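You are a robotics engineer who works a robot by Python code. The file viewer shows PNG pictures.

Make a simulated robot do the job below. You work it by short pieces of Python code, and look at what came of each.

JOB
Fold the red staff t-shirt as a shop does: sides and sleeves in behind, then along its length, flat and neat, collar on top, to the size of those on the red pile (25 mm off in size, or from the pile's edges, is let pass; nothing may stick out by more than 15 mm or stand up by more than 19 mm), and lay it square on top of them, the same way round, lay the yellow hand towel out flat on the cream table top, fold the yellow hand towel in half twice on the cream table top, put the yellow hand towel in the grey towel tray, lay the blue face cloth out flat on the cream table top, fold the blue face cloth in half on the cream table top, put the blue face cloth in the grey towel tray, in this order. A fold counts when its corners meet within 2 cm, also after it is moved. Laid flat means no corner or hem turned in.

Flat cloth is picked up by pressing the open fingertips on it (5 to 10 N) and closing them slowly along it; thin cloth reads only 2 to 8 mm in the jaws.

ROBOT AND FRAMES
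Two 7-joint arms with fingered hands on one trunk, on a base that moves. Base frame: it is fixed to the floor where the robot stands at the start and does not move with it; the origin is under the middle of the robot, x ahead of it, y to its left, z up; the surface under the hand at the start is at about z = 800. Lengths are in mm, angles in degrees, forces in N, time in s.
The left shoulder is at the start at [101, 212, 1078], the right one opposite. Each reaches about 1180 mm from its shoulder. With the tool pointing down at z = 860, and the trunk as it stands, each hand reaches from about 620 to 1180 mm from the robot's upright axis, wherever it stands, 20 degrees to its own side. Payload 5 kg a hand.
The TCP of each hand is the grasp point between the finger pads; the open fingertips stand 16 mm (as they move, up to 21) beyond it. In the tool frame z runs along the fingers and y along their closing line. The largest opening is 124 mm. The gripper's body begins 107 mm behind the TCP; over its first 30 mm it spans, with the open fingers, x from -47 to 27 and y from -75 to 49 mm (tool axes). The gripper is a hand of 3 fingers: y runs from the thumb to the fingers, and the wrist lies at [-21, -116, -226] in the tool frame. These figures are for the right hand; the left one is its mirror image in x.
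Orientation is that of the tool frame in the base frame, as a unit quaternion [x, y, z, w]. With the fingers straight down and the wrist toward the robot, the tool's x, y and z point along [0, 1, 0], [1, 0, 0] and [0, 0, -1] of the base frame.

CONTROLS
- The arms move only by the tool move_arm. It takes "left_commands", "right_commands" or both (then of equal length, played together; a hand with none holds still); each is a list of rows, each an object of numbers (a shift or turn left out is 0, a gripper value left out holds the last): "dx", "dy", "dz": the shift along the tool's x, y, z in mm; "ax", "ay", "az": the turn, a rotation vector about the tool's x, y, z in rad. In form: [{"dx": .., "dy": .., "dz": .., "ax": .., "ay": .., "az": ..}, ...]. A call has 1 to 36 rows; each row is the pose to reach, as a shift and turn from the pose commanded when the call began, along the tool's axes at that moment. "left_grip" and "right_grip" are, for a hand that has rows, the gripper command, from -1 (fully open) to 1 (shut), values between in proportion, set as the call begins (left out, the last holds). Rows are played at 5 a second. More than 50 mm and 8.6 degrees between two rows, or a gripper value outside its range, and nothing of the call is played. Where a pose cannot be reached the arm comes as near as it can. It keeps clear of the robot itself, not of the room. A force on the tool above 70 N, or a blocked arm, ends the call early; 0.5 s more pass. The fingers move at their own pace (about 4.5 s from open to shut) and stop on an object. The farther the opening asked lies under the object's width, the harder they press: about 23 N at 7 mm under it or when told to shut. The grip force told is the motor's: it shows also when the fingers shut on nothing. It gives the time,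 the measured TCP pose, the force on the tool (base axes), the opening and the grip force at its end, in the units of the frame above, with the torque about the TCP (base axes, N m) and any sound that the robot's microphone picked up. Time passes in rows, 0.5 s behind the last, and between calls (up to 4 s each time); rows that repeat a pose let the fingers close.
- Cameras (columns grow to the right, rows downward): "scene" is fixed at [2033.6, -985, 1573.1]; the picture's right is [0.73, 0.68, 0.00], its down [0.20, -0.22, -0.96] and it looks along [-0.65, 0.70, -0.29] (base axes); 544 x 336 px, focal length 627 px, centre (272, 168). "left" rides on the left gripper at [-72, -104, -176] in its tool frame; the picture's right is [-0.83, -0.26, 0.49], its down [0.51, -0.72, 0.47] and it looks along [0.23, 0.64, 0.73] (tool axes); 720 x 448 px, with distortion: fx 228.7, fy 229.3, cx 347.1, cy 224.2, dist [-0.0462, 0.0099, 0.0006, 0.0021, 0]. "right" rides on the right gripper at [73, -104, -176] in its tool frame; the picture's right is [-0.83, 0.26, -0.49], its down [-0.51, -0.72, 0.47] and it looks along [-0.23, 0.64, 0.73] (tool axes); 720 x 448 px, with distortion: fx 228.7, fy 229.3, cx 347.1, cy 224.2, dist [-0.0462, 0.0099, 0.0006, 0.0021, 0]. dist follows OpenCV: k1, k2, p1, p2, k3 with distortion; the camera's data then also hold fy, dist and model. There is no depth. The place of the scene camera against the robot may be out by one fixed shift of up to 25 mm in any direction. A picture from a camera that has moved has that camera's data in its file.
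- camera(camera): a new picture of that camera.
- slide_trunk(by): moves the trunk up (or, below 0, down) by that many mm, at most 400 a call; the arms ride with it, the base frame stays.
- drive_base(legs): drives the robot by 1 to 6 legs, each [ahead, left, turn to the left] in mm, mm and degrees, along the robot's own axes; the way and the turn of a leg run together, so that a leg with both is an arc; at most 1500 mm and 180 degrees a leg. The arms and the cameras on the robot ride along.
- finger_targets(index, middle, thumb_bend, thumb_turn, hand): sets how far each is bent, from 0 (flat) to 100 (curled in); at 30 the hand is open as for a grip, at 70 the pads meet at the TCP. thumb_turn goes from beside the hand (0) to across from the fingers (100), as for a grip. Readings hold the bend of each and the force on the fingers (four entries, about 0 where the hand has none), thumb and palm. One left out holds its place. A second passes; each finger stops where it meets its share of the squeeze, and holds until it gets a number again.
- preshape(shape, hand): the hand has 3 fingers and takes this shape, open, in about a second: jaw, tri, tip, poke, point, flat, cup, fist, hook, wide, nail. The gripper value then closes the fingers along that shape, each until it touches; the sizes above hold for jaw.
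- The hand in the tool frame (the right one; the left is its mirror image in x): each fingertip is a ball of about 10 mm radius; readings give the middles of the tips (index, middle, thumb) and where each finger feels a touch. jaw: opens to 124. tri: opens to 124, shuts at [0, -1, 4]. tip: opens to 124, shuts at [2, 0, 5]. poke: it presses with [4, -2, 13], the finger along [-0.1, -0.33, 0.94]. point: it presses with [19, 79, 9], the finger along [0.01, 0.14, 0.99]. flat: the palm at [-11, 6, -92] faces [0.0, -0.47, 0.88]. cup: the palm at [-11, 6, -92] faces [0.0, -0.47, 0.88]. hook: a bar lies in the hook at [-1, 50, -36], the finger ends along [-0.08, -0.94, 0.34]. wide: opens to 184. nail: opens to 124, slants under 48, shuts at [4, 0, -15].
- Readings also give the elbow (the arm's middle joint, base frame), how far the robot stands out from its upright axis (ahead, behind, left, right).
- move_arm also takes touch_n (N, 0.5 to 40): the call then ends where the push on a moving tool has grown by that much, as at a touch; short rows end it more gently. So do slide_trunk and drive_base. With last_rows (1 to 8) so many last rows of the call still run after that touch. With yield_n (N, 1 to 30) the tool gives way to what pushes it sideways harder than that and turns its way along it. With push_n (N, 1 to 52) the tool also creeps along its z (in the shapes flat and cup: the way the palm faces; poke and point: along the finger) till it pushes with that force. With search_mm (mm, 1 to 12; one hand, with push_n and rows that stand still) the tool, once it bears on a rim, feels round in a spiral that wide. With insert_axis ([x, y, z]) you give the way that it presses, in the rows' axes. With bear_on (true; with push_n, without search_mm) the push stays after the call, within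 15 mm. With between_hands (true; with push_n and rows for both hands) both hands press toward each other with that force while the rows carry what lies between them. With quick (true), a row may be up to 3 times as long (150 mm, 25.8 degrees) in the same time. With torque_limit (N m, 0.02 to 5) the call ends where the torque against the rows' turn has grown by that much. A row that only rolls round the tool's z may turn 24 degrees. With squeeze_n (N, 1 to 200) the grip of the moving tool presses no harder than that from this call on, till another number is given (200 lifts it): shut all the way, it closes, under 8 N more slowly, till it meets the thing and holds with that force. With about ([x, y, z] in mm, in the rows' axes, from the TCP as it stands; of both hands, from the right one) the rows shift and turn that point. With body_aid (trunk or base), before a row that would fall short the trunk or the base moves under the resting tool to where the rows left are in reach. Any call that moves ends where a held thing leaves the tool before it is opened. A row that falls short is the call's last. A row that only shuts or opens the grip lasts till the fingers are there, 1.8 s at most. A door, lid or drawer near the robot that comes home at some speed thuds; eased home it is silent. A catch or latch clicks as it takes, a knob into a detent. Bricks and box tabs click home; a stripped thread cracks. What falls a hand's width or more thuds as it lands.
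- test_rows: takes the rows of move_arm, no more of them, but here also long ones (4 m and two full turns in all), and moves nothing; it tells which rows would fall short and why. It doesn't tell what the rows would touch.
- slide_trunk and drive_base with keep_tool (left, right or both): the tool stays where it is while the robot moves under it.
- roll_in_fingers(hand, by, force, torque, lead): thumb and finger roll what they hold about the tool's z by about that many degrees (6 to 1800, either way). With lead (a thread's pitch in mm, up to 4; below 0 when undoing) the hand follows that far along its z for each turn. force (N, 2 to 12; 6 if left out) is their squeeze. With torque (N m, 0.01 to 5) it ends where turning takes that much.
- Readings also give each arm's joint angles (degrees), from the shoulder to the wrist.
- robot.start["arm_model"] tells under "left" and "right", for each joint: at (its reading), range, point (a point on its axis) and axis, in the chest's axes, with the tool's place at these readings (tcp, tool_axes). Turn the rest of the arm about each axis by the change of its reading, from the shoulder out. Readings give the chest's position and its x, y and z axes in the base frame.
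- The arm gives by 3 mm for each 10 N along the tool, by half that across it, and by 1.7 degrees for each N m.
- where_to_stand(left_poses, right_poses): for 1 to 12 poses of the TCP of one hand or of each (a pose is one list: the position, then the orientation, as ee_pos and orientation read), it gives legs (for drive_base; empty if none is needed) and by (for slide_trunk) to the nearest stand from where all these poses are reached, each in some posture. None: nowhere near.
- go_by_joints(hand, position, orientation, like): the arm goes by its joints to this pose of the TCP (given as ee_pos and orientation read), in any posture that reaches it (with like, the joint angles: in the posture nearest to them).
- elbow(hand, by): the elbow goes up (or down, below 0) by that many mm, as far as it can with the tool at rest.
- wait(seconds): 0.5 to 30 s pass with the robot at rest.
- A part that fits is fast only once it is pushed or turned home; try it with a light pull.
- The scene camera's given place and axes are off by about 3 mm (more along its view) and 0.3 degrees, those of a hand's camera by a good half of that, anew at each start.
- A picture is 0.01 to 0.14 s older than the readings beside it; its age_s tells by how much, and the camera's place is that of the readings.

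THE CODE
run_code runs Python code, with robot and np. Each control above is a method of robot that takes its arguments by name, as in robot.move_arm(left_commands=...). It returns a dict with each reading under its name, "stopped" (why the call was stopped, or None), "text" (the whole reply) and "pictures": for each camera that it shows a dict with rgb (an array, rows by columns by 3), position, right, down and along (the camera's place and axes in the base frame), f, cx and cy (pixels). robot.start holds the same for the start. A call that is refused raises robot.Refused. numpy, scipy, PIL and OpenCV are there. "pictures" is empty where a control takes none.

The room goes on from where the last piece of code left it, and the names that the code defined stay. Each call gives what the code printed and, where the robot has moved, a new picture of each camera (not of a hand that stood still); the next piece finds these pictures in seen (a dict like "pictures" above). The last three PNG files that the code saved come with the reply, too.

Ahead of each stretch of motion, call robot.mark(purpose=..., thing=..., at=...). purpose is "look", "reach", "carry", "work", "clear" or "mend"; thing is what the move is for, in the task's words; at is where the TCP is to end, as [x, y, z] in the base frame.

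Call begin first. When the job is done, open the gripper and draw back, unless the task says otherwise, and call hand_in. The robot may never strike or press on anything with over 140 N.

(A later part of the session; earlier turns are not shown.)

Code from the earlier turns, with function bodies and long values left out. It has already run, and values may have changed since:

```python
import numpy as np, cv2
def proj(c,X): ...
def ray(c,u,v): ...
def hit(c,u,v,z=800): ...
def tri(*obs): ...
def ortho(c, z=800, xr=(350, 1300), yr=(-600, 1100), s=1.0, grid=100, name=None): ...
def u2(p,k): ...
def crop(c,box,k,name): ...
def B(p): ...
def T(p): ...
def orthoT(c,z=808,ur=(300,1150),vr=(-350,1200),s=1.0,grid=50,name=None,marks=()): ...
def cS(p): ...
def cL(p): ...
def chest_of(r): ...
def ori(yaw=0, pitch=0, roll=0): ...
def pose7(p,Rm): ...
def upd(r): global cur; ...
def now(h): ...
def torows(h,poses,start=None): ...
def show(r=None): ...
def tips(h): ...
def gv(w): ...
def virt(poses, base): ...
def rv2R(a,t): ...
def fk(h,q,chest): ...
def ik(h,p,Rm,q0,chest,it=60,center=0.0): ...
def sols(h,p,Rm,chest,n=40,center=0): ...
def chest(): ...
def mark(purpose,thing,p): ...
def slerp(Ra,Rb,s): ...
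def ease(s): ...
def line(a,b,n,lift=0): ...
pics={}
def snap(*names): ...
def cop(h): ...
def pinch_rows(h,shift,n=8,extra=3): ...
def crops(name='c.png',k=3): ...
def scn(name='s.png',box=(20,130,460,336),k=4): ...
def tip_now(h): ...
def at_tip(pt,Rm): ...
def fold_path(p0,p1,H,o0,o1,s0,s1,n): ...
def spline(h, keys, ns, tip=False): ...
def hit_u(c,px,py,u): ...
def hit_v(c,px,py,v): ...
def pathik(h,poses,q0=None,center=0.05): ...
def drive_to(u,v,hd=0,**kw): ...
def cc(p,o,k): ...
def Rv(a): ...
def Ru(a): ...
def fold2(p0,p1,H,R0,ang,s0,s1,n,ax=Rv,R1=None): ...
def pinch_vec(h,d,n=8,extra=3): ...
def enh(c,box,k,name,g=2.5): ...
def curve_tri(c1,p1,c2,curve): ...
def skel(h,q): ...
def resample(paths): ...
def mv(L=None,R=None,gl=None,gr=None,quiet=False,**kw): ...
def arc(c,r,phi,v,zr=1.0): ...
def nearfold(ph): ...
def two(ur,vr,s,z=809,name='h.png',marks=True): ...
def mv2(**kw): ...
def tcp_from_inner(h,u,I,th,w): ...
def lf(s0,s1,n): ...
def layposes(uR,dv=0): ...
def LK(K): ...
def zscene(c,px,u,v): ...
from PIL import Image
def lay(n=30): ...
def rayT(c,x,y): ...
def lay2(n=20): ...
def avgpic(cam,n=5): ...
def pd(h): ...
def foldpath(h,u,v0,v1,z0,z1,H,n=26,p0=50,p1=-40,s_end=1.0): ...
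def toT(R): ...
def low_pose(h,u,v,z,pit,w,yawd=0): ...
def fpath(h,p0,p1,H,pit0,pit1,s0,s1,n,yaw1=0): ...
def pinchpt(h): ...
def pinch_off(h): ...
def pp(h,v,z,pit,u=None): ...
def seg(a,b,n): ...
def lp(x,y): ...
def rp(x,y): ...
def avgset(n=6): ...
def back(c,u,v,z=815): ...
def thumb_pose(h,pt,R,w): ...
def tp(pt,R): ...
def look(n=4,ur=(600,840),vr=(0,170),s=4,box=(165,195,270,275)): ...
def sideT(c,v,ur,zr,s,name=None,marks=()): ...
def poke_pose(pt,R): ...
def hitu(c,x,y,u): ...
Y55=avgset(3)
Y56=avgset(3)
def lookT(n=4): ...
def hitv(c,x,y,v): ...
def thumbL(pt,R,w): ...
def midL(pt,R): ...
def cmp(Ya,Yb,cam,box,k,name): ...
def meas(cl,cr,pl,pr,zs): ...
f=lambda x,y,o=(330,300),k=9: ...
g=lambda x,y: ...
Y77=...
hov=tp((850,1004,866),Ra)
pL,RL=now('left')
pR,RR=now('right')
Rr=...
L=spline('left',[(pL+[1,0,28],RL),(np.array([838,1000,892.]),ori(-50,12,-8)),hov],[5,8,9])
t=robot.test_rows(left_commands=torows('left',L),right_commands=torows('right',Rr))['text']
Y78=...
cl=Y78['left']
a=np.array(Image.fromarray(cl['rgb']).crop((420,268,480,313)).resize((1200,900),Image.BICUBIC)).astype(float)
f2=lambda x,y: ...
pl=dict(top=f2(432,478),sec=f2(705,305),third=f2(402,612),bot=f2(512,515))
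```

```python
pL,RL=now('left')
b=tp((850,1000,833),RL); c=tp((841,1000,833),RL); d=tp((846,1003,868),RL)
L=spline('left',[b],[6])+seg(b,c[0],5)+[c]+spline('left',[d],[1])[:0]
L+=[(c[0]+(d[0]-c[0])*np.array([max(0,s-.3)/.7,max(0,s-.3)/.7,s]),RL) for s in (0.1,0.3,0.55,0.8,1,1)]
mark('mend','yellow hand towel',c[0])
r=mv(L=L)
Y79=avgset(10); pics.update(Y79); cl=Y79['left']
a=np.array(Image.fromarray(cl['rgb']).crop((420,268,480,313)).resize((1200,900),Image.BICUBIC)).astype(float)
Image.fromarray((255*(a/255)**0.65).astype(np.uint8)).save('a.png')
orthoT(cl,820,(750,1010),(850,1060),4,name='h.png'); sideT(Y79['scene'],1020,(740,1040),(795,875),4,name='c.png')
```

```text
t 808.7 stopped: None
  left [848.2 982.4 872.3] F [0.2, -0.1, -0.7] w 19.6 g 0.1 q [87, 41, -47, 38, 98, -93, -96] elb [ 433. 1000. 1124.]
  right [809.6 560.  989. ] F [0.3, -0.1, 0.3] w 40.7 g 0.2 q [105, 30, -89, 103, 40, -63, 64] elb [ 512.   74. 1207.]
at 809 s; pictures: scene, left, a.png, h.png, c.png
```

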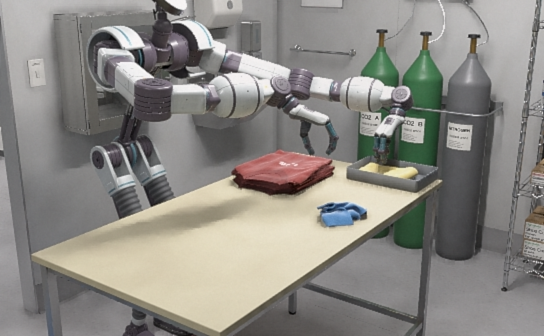

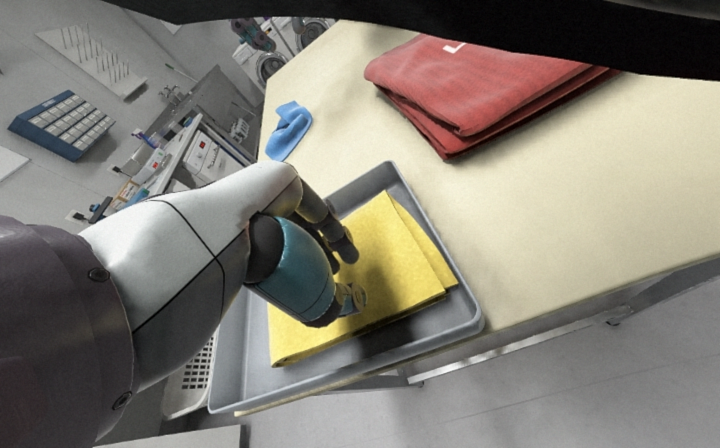

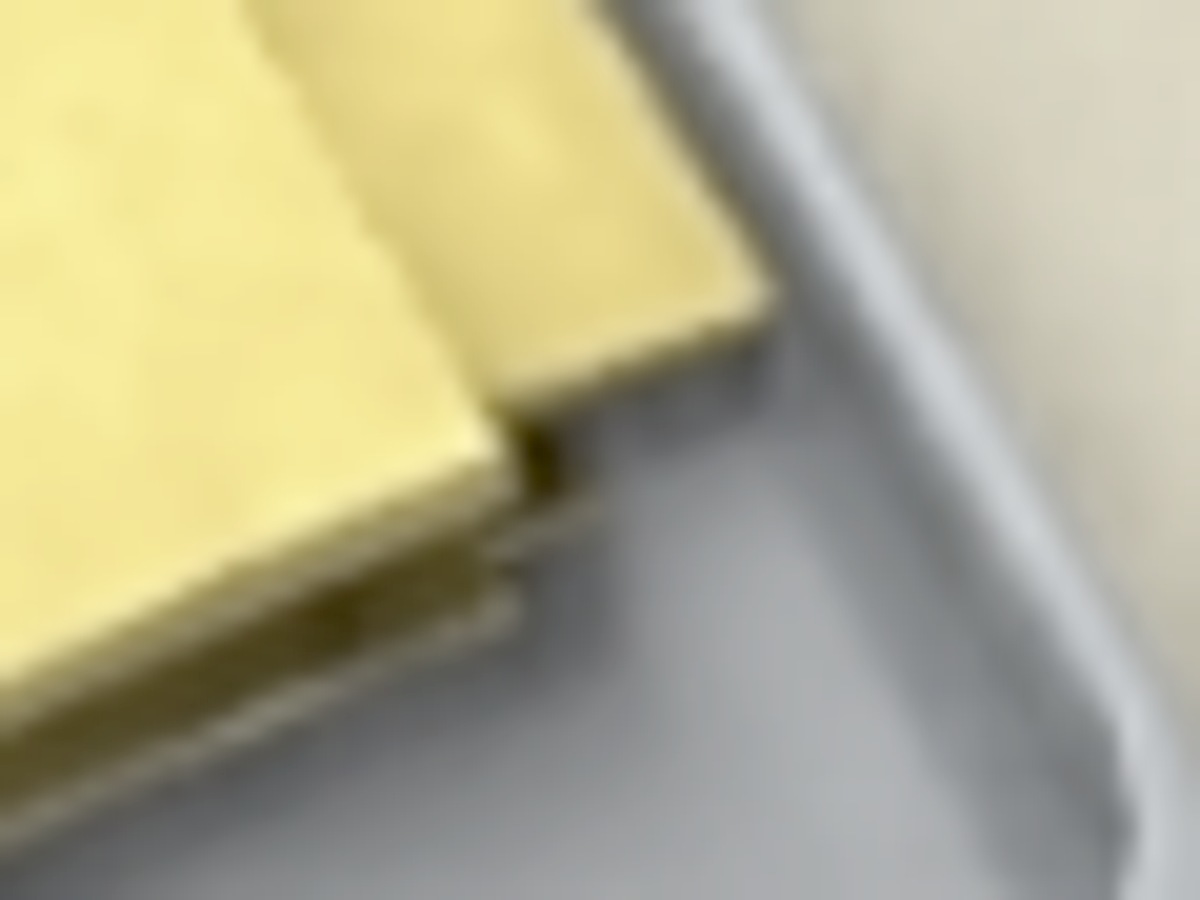

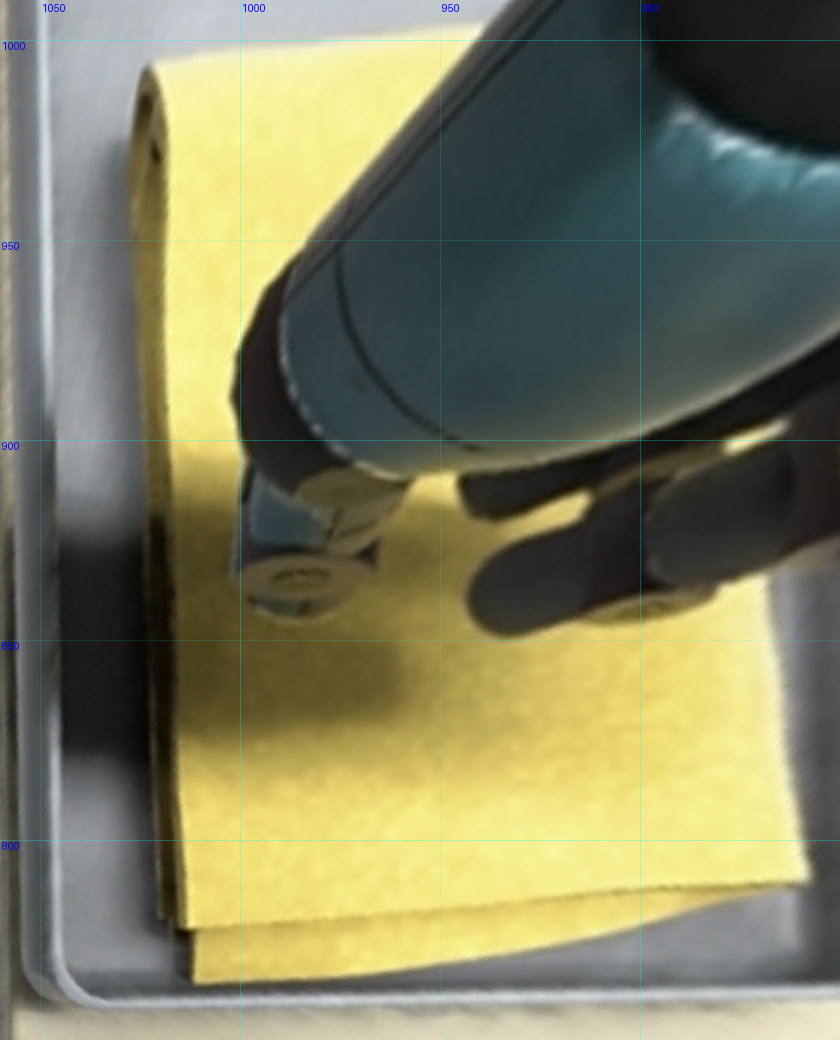

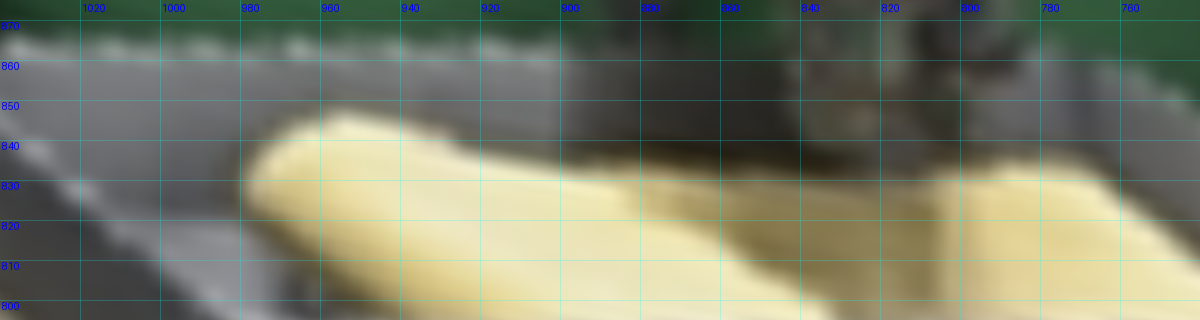

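```python
pl=dict(top=f2(508,452),sec=f2(778,296),third=f2(515,600),bot=f2(600,495))
for zs in (dict(top=830,sec=817,third=815.5,bot=810.5),dict(top=830,sec=821,third=815.5,bot=810.5)):
    meas(cl,None,pl,{},zs)
print(T(hit(cl,*f2(800,210),852)).round(1),T(hit(cl,*f2(840,560),806)).round(1))
```

```text
top [ 777.3 1016.8  830. ]
sec [ 763.7 1010.6  817. ]
third [ 780.6 1018.5  815.5]
bot [ 775.2 1013.9  810.5]
top sec 2D 15.0 3D 19.8 | top third 2D 3.6 3D 15.0 | top bot 2D 3.7 3D 19.8 | sec third 2D 18.6 3D 18.7 | sec bot 2D 11.9 3D 13.6 | third bot 2D 7.1 3D 8.7 | 
top [ 777.3 1016.8  830. ]
sec [ 763.8 1011.9  821. ]
third [ 780.6 1018.5  815.5]
bot [ 775.2 1013.9  810.5]
top sec 2D 14.4 3D 17.0 | top third 2D 3.6 3D 15.0 | top bot 2D 3.7 3D 19.8 | sec third 2D 18.0 3D 18.8 | sec bot 2D 11.5 3D 15.6 | third bot 2D 7.1 3D 8.7 | 
[ 762.2 1019.6  852. ] [ 766.8 1019.3  806. ]
at 809 s; pictures: none, as the robot has not moved
```

```python
crop(Y79['scene'],(305,190,380,235),16,'a.png')
a=orthoT(Y55['left'],812,(820,1090),(330,640),3); b=orthoT(Y56['left'],812,(820,1090),(330,640),3)
I=Image.new('RGB',(a.width*2,a.height)); I.paste(a,(0,0)); I.paste(b,(a.width,0)); I.save('h.png')
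print(T(Y55['left']['position']).round(0))
crop(Y77['left'],(465,90,575,165),10,'b.png')
```

```text
[ 655.  885. 1296.]
at 809 s; pictures: a.png, h.png, b.png
```

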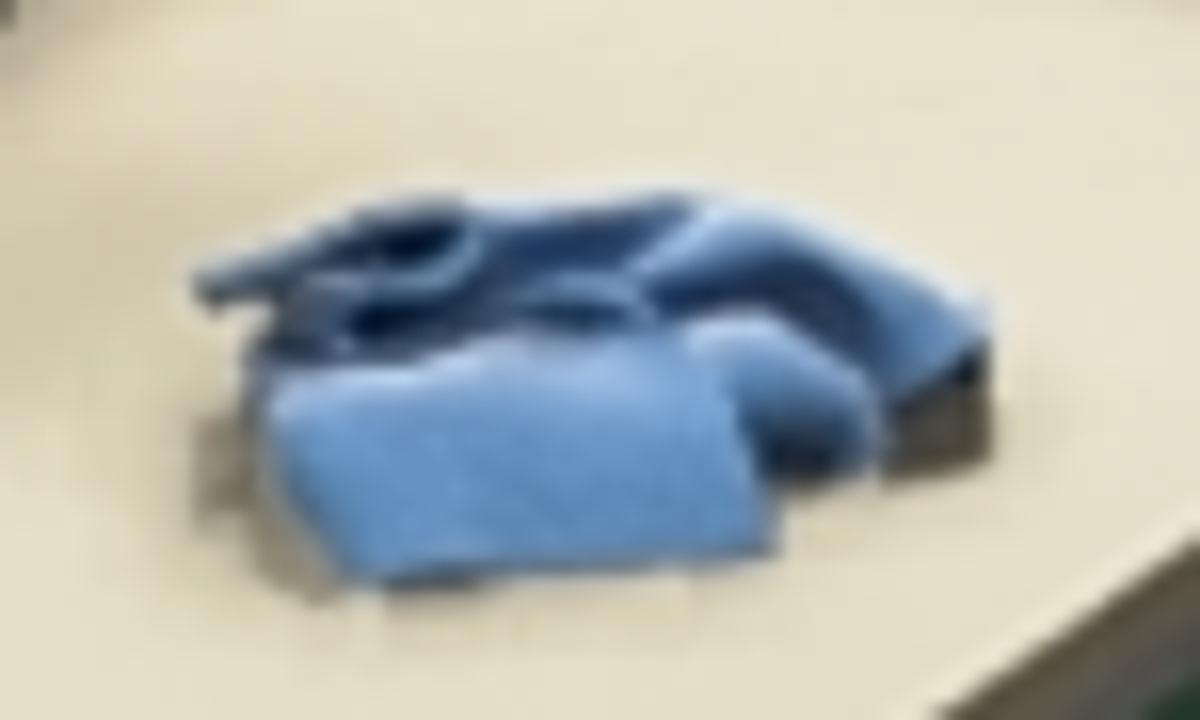

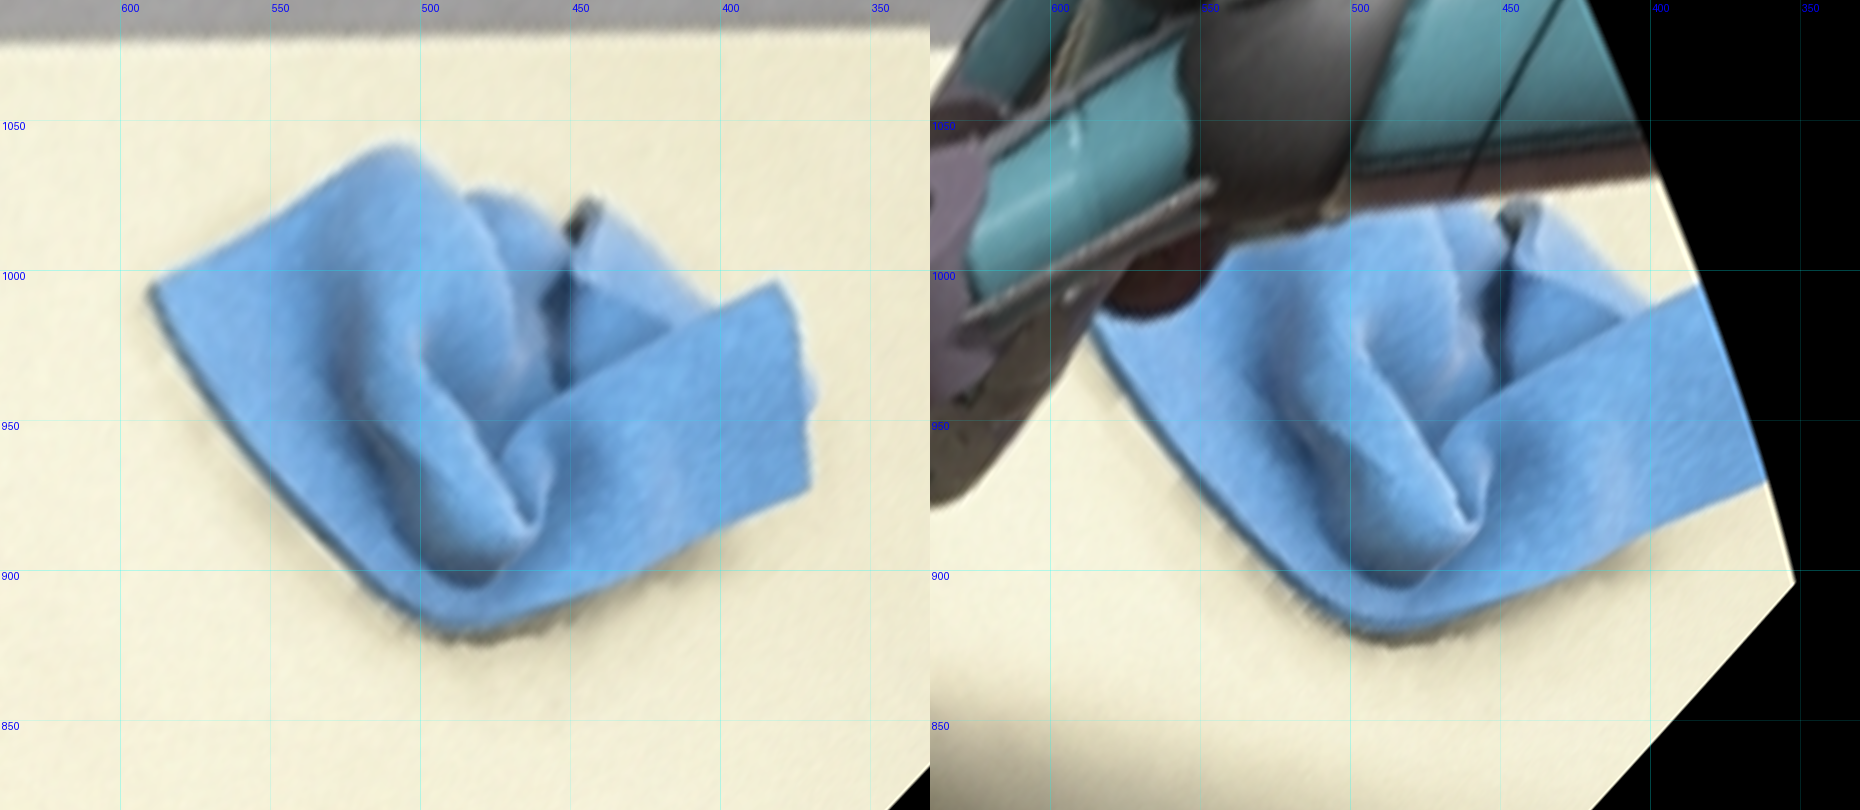

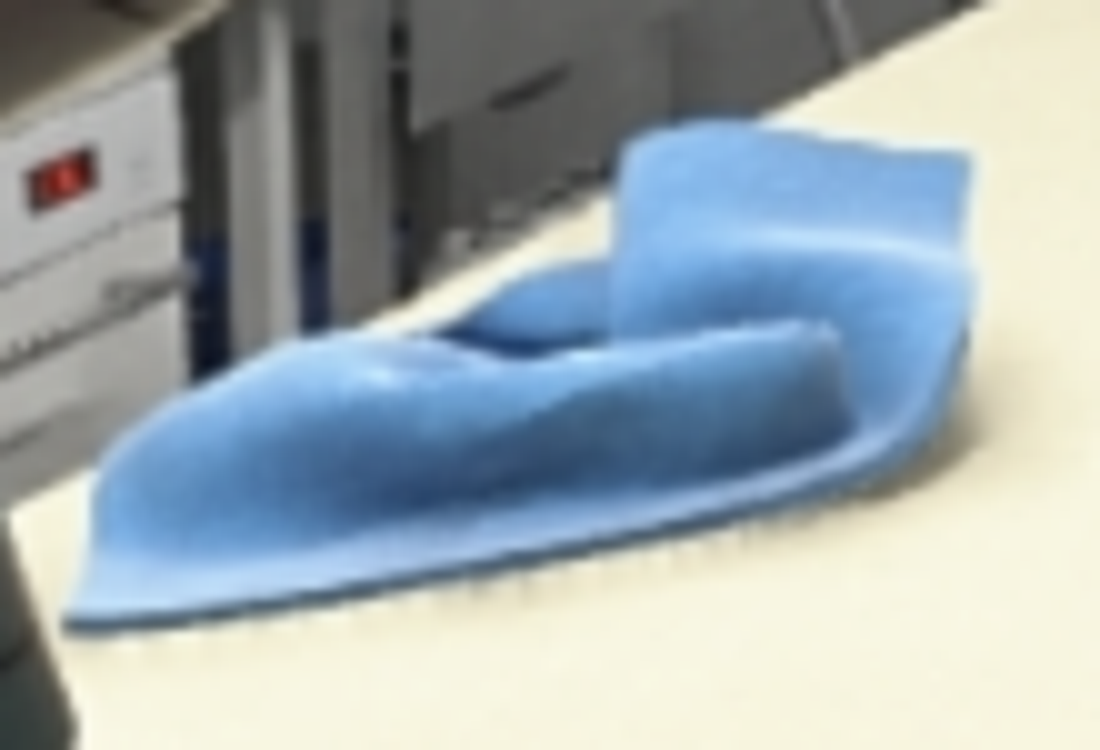

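```python
c55,c77,cs=Y55['left'],Y77['left'],Y79['scene']
pA55=back(c55,994,590,812); pB55=back(c55,927,370,812); pF55=back(c55,996,381,812)
pA77=(465+65/10,90+620/10); pB77=(465+970/10,90+152/10)
X,res=tri((c55,*pA55),(c77,*pA77)); print('A',T(X).round(0),res,T(hit(c77,*pA77,807)).round(0),T(hit(c55,*pA55,807)).round(0))
X,res=tri((c55,*pB55),(c77,*pB77)); print('B',T(X).round(0),res)
X,res=tri((c55,*pB55),(c77,*pB77),(cs,305+195/16,190+280/16)); print('B',T(X).round(0),res)
print(tips('left').round(0), now('right')[0])
```

```text
A [996. 588. 808.] [np.float64(0.6), np.float64(0.6)] [998. 584. 807.] [997. 587. 807.]
B [906. 409. 849.] [np.float64(0.4), np.float64(0.4)]
B [903. 406. 849.] [np.float64(4.2), np.float64(3.3), np.float64(7.5)]
[[ 840.  962.  868.]
 [ 865.  964.  868.]
 [ 847. 1003.  868.]] [809.57654384 560.04931003 989.        ]
at 809 s; pictures: none, as the robot has not moved
```

```python
pL,RL=now('left'); pR,RR=now('right')
gL=(np.array([975,600,905.]),ori(-68,6,4)); gR=(np.array([850,368,905.]),ori(35,30))
L=spline('left',[(pL+[5,-10,55],ori(-82,3)),(np.array([915,800,955.]),ori(-70,6,4)),gL],[4,9,11])
Rr=spline('right',[(np.array([825,430,975.]),ori(28,18)),gR],[12,12])
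t=robot.test_rows(left_commands=torows('left',L+[(np.array([985,560,822.]),ori(-68,1))]),right_commands=torows('right',Rr+[(np.array([915,420,848.]),ori(35,45))]))['text']; print(t[:300])
if t.startswith('every'):
    mark('reach','blue face cloth',gL[0])
    r=mv2(L=L,R=Rr,gl=gv(36),gr=gv(44))
    Z0=avgset(6); pics.update(Z0)
    crop(Z0['left'],(250,130,570,400),4,'a.png'); crop(Z0['right'],(170,130,490,400),4,'b.png'); crop(Z0['scene'],(290,160,400,240),10,'c.png')
```

```text
every row is in reach
left fingertips at the last pose, as now bent (base frame): [[910.0, 658.0, 817.0], [932.0, 670.0, 817.0], [898.0, 698.0, 817.0]]
right fingertips at the last pose, as now bent (base frame): [[869.0, 555.0, 867.0], [886.0, 537.0, 868.0], [841.0, 518.0, 824.0]]
t 814.1 stopped: None
  left [976.6 600.6 903.9] F [0.3, -0.3, -0.8] w 32.7 g 0.0 q [88, 22, -51, 52, 85, -65, -54] elb [ 504.  855. 1096.]
  right [851.2 368.3 906.1] F [-0.2, -0.3, 0.2] w 43.1 g 0.1 q [89, 52, -84, 100, 25, -18, 51] elb [ 379.  -73. 1139.]
at 814 s; pictures: scene, right, left, a.png, b.png, c.png
```

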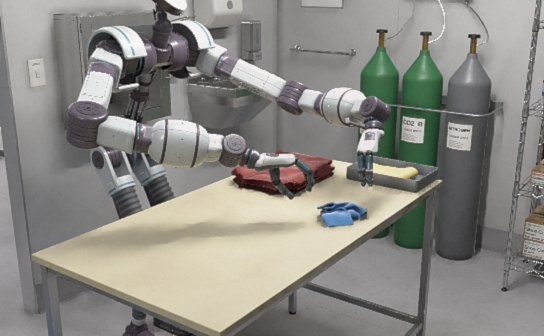

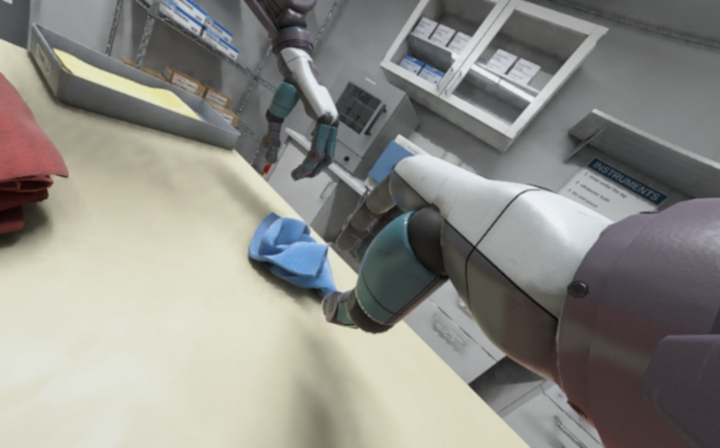

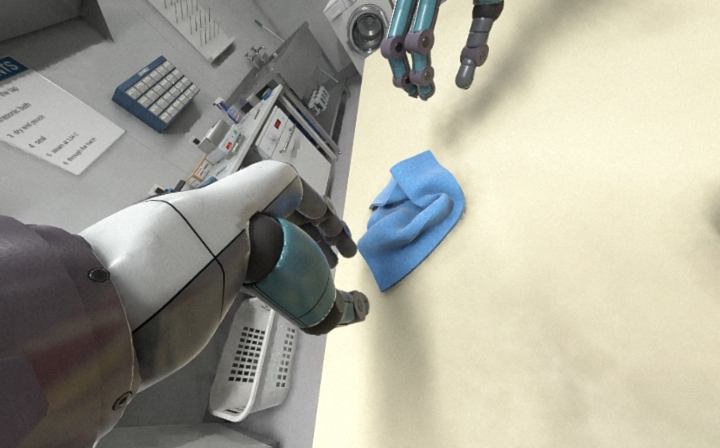

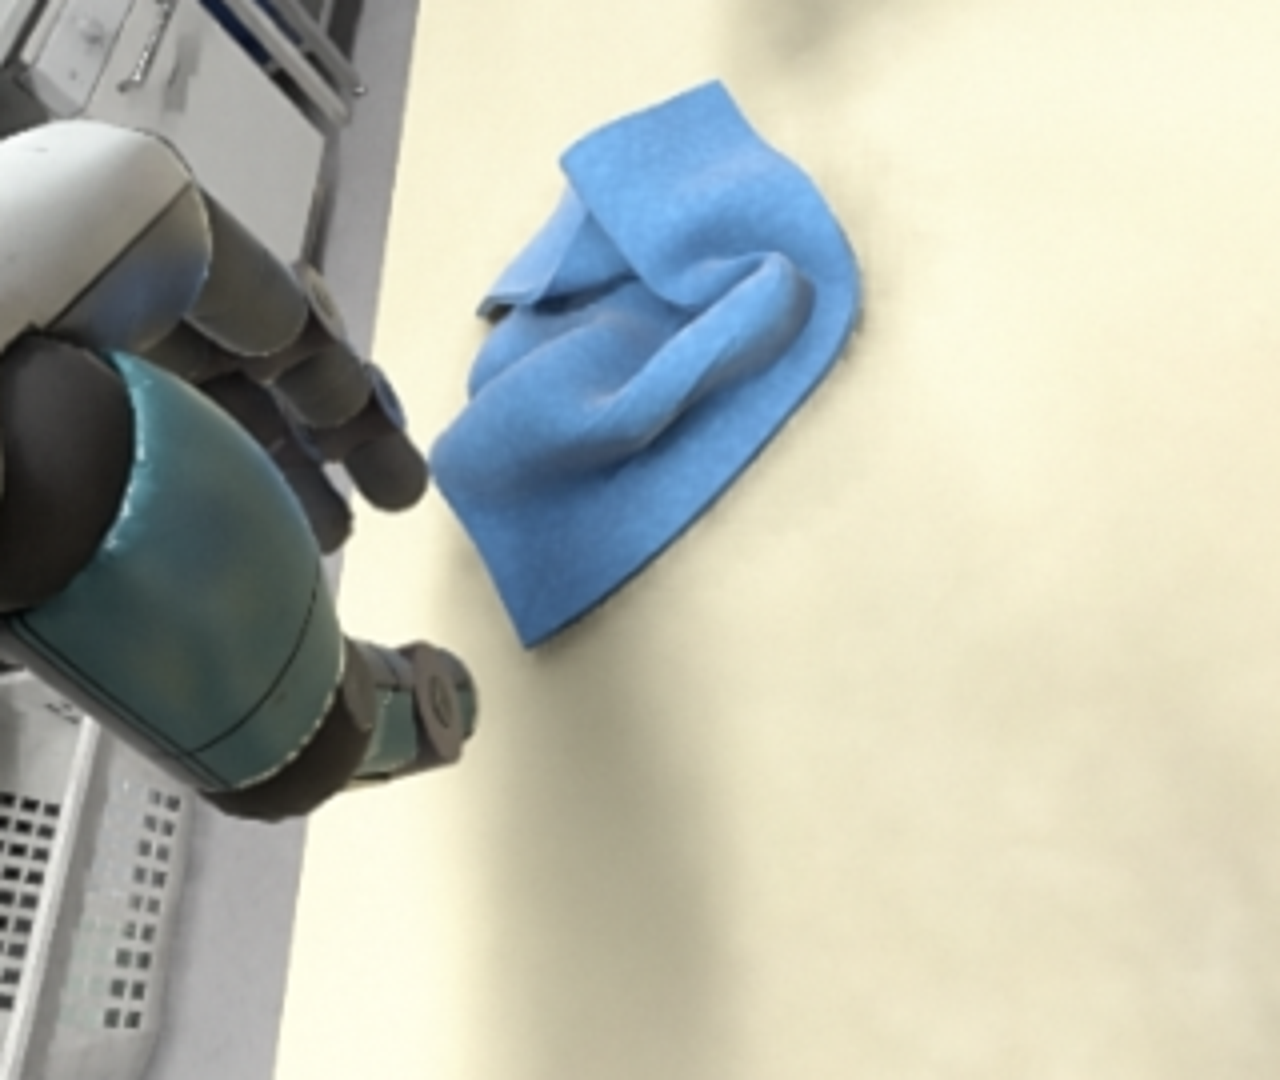

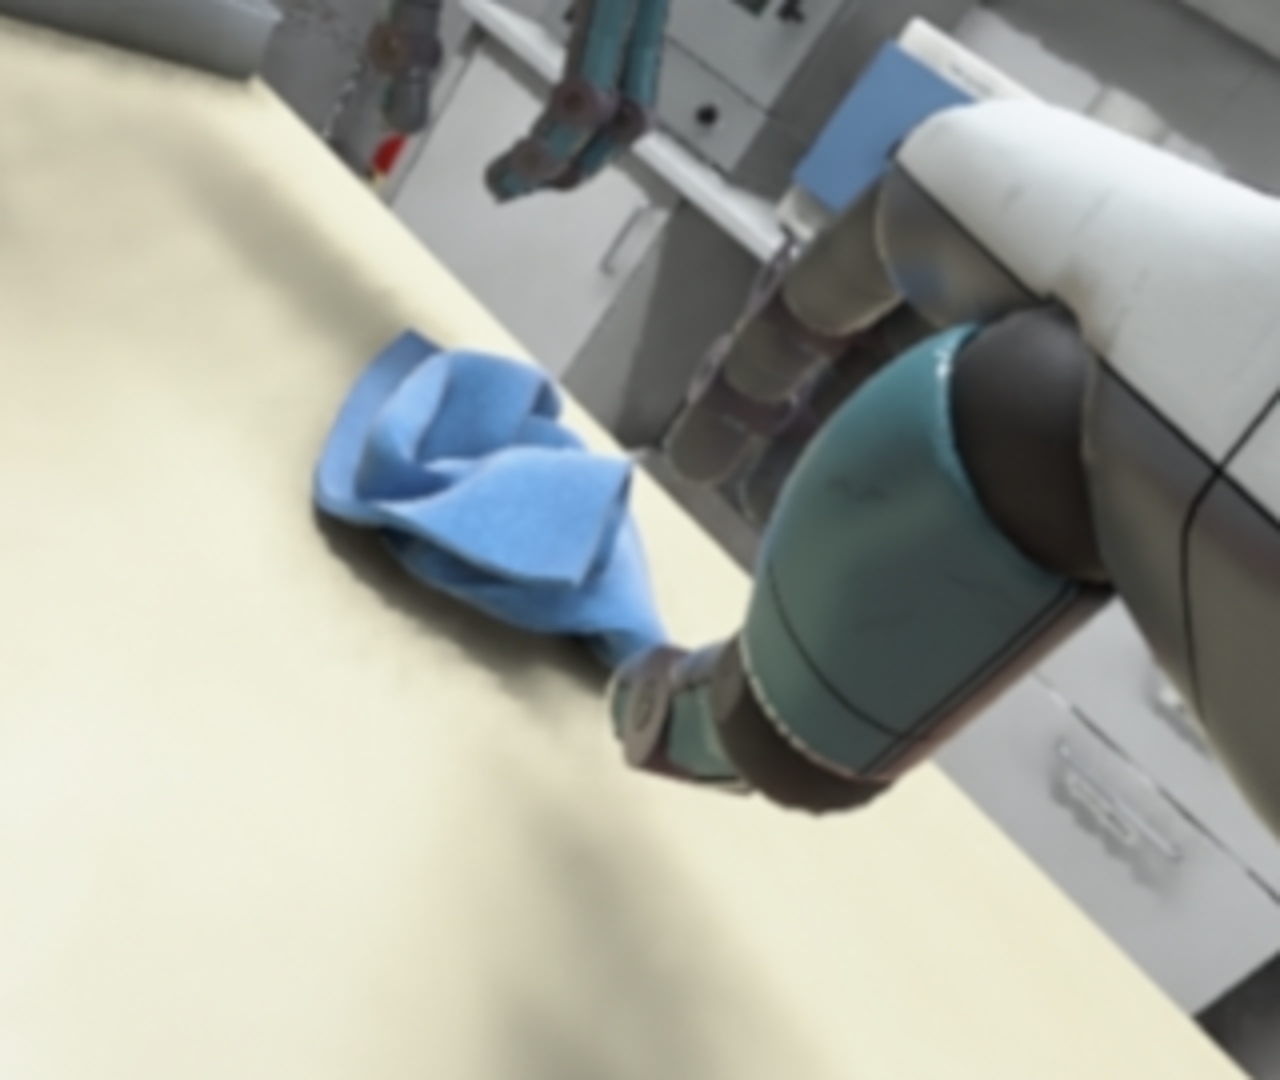

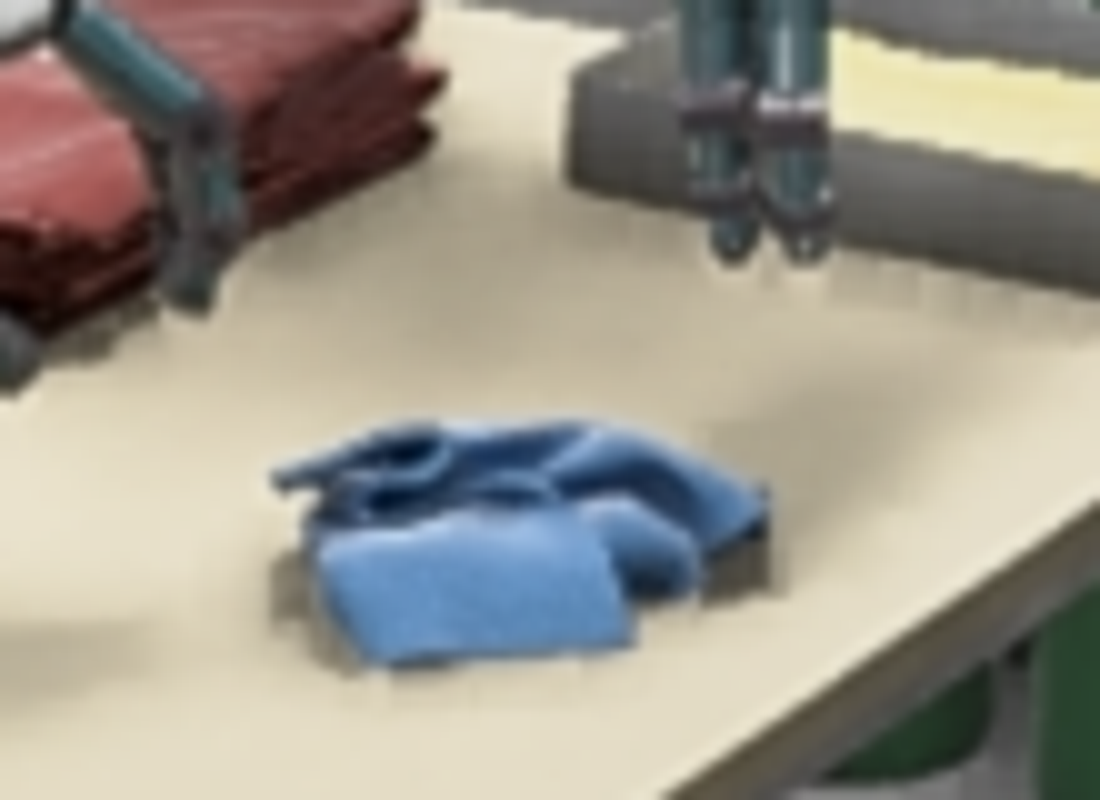

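```python
cl,cr=Z0['left'],Z0['right']
fl=lambda x,y:f(x,y,(250,130),4); fr=lambda x,y:f(x,y,(170,130),4)
for nm,a,b in (('B',(720,80),(580,586)),('flap end',(560,160),(632,462)),('A',(530,648),(412,330)),('ridge',(432,462),(552,378))):
    X,res=tri((cl,*fl(*a)),(cr,*fr(*b))); print(nm,T(X).round(0),res)
X,res=tri((cl,*fl(720,80)),(c55,*pB55),(c77,*pB77)); print('B left only',T(X).round(0),res)
print('A on table',T(hit(cl,*fl(530,648),806)).round(0))
def curve_tri(c1,pts1,c2,pts2):
    # for each point in c1 find the best match along the polyline in c2
    P=np.concatenate([np.linspace(pts2[i],pts2[i+1],30) for i in range(len(pts2)-1)])
    for p in pts1:
        best=min((tri((c1,*p),(c2,*q)) for q in P),key=lambda t:t[1][0]); print(T(best[0]).round(0),best[1][0],end='; ')
    print()
curve_tri(cl,[fl(*p) for p in ((745,120),(775,152),(815,190),(850,240),(862,290))],cr,[fr(*p) for p in ((580,586),(520,580),(470,562),(420,532),(375,505),(335,512),(316,495),(320,460))])
a=orthoT(cl,807,(860,1070),(380,620),4,name='h.png')
```

```text
B [900. 409. 845.] [np.float64(2.6), np.float64(2.6)]
flap end [952. 440. 863.] [np.float64(3.0), np.float64(3.0)]
A [989. 588. 809.] [np.float64(1.6), np.float64(1.6)]
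ridge [1019.  526.  830.] [np.float64(1.9), np.float64(1.9)]
B left only [903. 412. 850.] [np.float64(2.1), np.float64(1.8), np.float64(1.2)]
A on table [992. 586. 806.]
[898. 420. 836.] 0.1; [892. 433. 829.] 0.0; [882. 452. 826.] 0.0; [876. 474. 822.] 0.1; [877. 485. 810.] 0.0;
at 814 s; pictures: h.png
```

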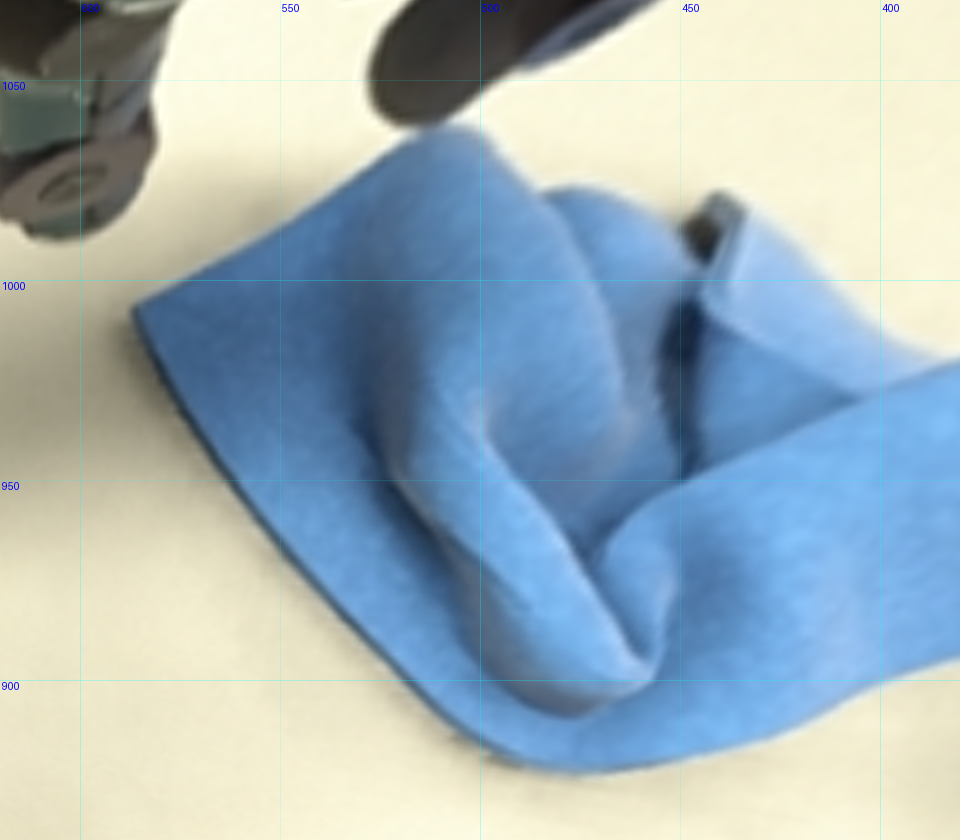

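```python
Z0=avgset(12); cl,cr=Z0['left'],Z0['right']; pics.update(Z0)
crop(cr,(240,205,345,305),10,'a.png')
for p in ((400,555),(450,595),(500,622),(560,632),(590,645),(615,668)):
    print([T(hit(cr,*fr(*p),z)).round(0) for z in (804,812,820)])
for p in ((315,545),(320,600),(365,665),(630,645)):
    print('scene',[T(hit(Z0['scene'],*f(*p,(290,160),10),z)).round(0) for z in (804,820,835)])
print(T(cr['position']).round(0))
```

```text
[array([890., 466., 804.]), array([881., 461., 812.]), array([872., 455., 820.])]
[array([896., 445., 804.]), array([887., 441., 812.]), array([878., 436., 820.])]
[array([907., 429., 804.]), array([897., 425., 812.]), array([887., 421., 820.])]
[array([928., 416., 804.]), array([917., 413., 812.]), array([907., 409., 820.])]
[array([936., 407., 804.]), array([925., 404., 812.]), array([915., 401., 820.])]
[array([938., 395., 804.]), array([927., 392., 812.]), array([916., 389., 820.])]
scene [array([876., 461., 804.]), array([897., 426., 820.]), array([917., 393., 835.])]
scene [array([904., 420., 804.]), array([924., 386., 820.]), array([943., 353., 835.])]
scene [array([944., 381., 804.]), array([964., 347., 820.]), array([983., 316., 835.])]
scene [array([1005.,  445.,  804.]), array([1024.,  410.,  820.]), array([1041.,  378.,  835.])]
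[ 664.  326. 1006.]
at 814 s; pictures: a.png
```

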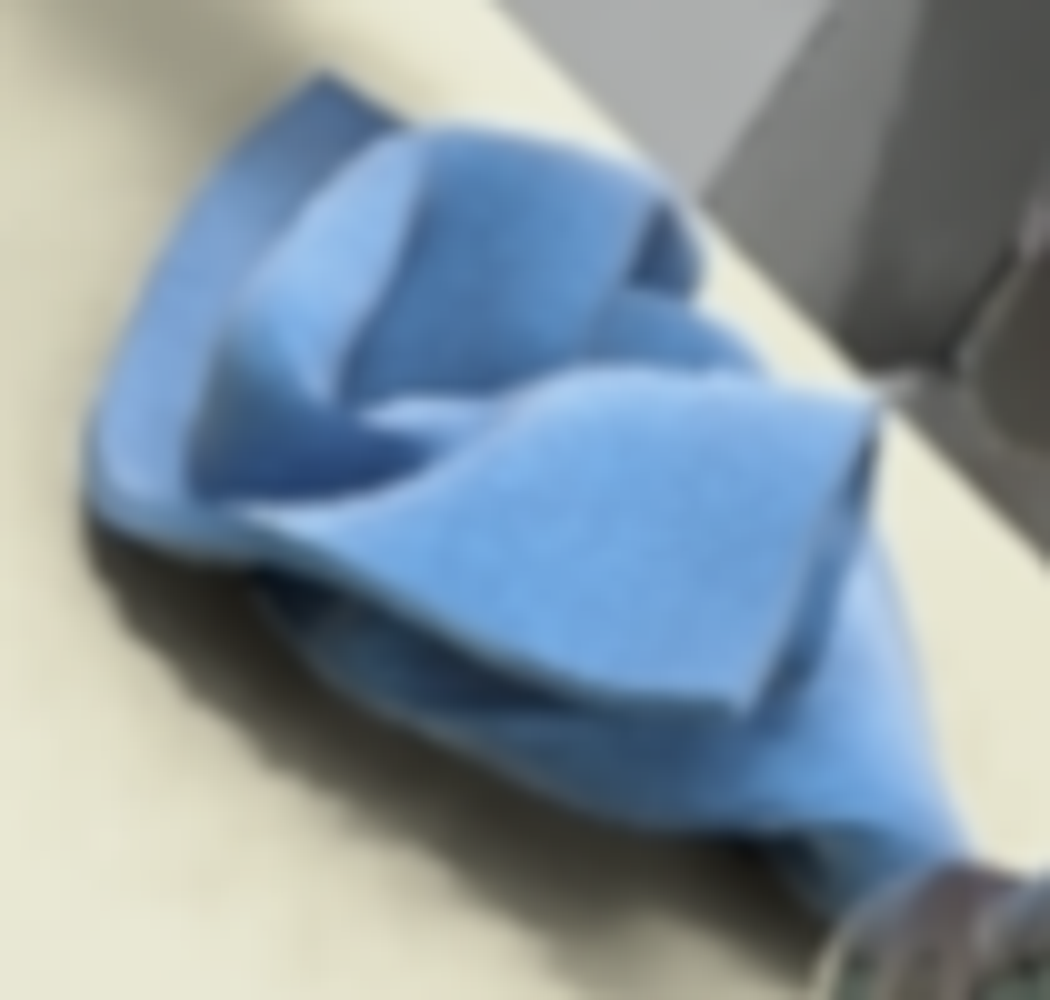

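```python
RB=ori(72,42); gB=np.array([906,432,845.]); dB=np.array([np.cos(np.radians(72)),np.sin(np.radians(72)),0])
pB=gB-4.5*toT(RB)[:,2]
for yaw in (-95,-88,-80):
    RA=ori(yaw,1); d=np.array([np.cos(np.radians(yaw)),np.sin(np.radians(yaw)),0])
    pA=np.array([984,568,826.])+32*d
    L=spline('left',[(pA+[0,0,40],RA),(pA,RA)],[9,7]); Rr=spline('right',[(pB-45*dB+[0,0,4],RB),(pB,RB)],[9,7])
    t=robot.test_rows(left_commands=torows('left',L+[(pA-[0,0,10],RA)]),right_commands=torows('right',Rr+[Rr[-1]]))['text']; print(yaw,pA.round(0),t[:150])
```

```text
-95 [981. 536. 826.] left hand would fall short: row 7, 8, 9, 10, 11, 12, 13, 14, 15, 16, 17 (row 7: the arm is stretched; short by 10.0 mm and 4.0 degrees; the last pose 
-88 [985. 536. 826.] left hand would fall short: row 8, 9, 10, 11, 12, 13, 14, 15, 16, 17 (row 8: the arm is stretched; short by 10.0 mm and 2.0 degrees; the last pose is 
-80 [990. 536. 826.] left hand would fall short: row 10, 11, 12, 13, 14, 15, 16, 17 (row 10: the arm is stretched; short by 6.0 mm and 0.0 degrees; the last pose is in rea
at 814 s; pictures: scene
```

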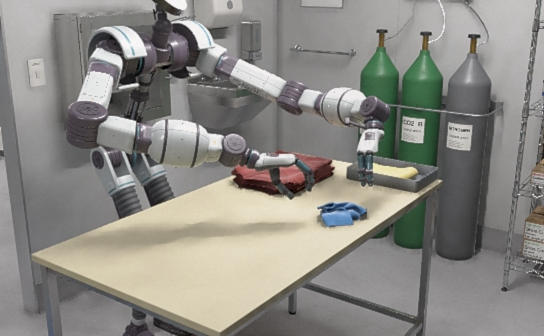

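```python
yaw=-68
RA=ori(yaw,1,2); d=np.array([np.cos(np.radians(yaw)),np.sin(np.radians(yaw)),0])
pA=np.array([980,564,850.])+32*d
L=spline('left',[(pA+[-4,10,25],RA),(pA,RA)],[9,7]); Rr=spline('right',[(pB-48*dB+[0,0,3],RB),(pB,RB)],[9,7])
t=robot.test_rows(left_commands=torows('left',L+[(pA-[0,0,34],RA)]),right_commands=torows('right',Rr+[Rr[-1]]))['text']; print(yaw,pA.round(0),t[:150])
if t.startswith('every'):
    mark('reach','blue face cloth',pB)
    r=mv2(L=L,R=Rr,gl=gv(44),gr=gv(29))
    print(tips('left').round(0),tips('right').round(0))
    Z1=avgset(6); pics.update(Z1)
    crop(Z1['left'],(280,130,540,370),4,'a.png'); crop(Z1['right'],(200,150,440,370),4,'b.png'); crop(Z1['scene'],(290,160,400,240),10,'c.png')
```

```text
-68 [992. 534. 850.] every row is in reach
left fingertips at the last pose, as now bent (base frame): [[922.0, 626.0, 811.0], [944.0, 638.0, 812.0], [903.0, 680.0, 812.0]
t 817.8 stopped: None
  left [991.7 534.  850.1] F [0.0, -0.2, -0.5] w 40.7 g 0.1 q [92, 10, -55, 34, 84, -64, -58] elb [ 534.  760. 1113.]
  right [905.2 428.8 847.6] F [-0.1, -0.1, 0.1] w 30.2 g 0.0 q [102, 31, -115, 57, 24, 47, 57] elb [ 499.   63. 1168.]
[[ 995.  502.  845.]
 [1019.  511.  846.]
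 [ 980.  564.  846.]] [[903. 452. 860.]
 [927. 444. 860.]
 [900. 413. 828.]]
at 818 s; pictures: scene, right, left, a.png, b.png, c.png
```

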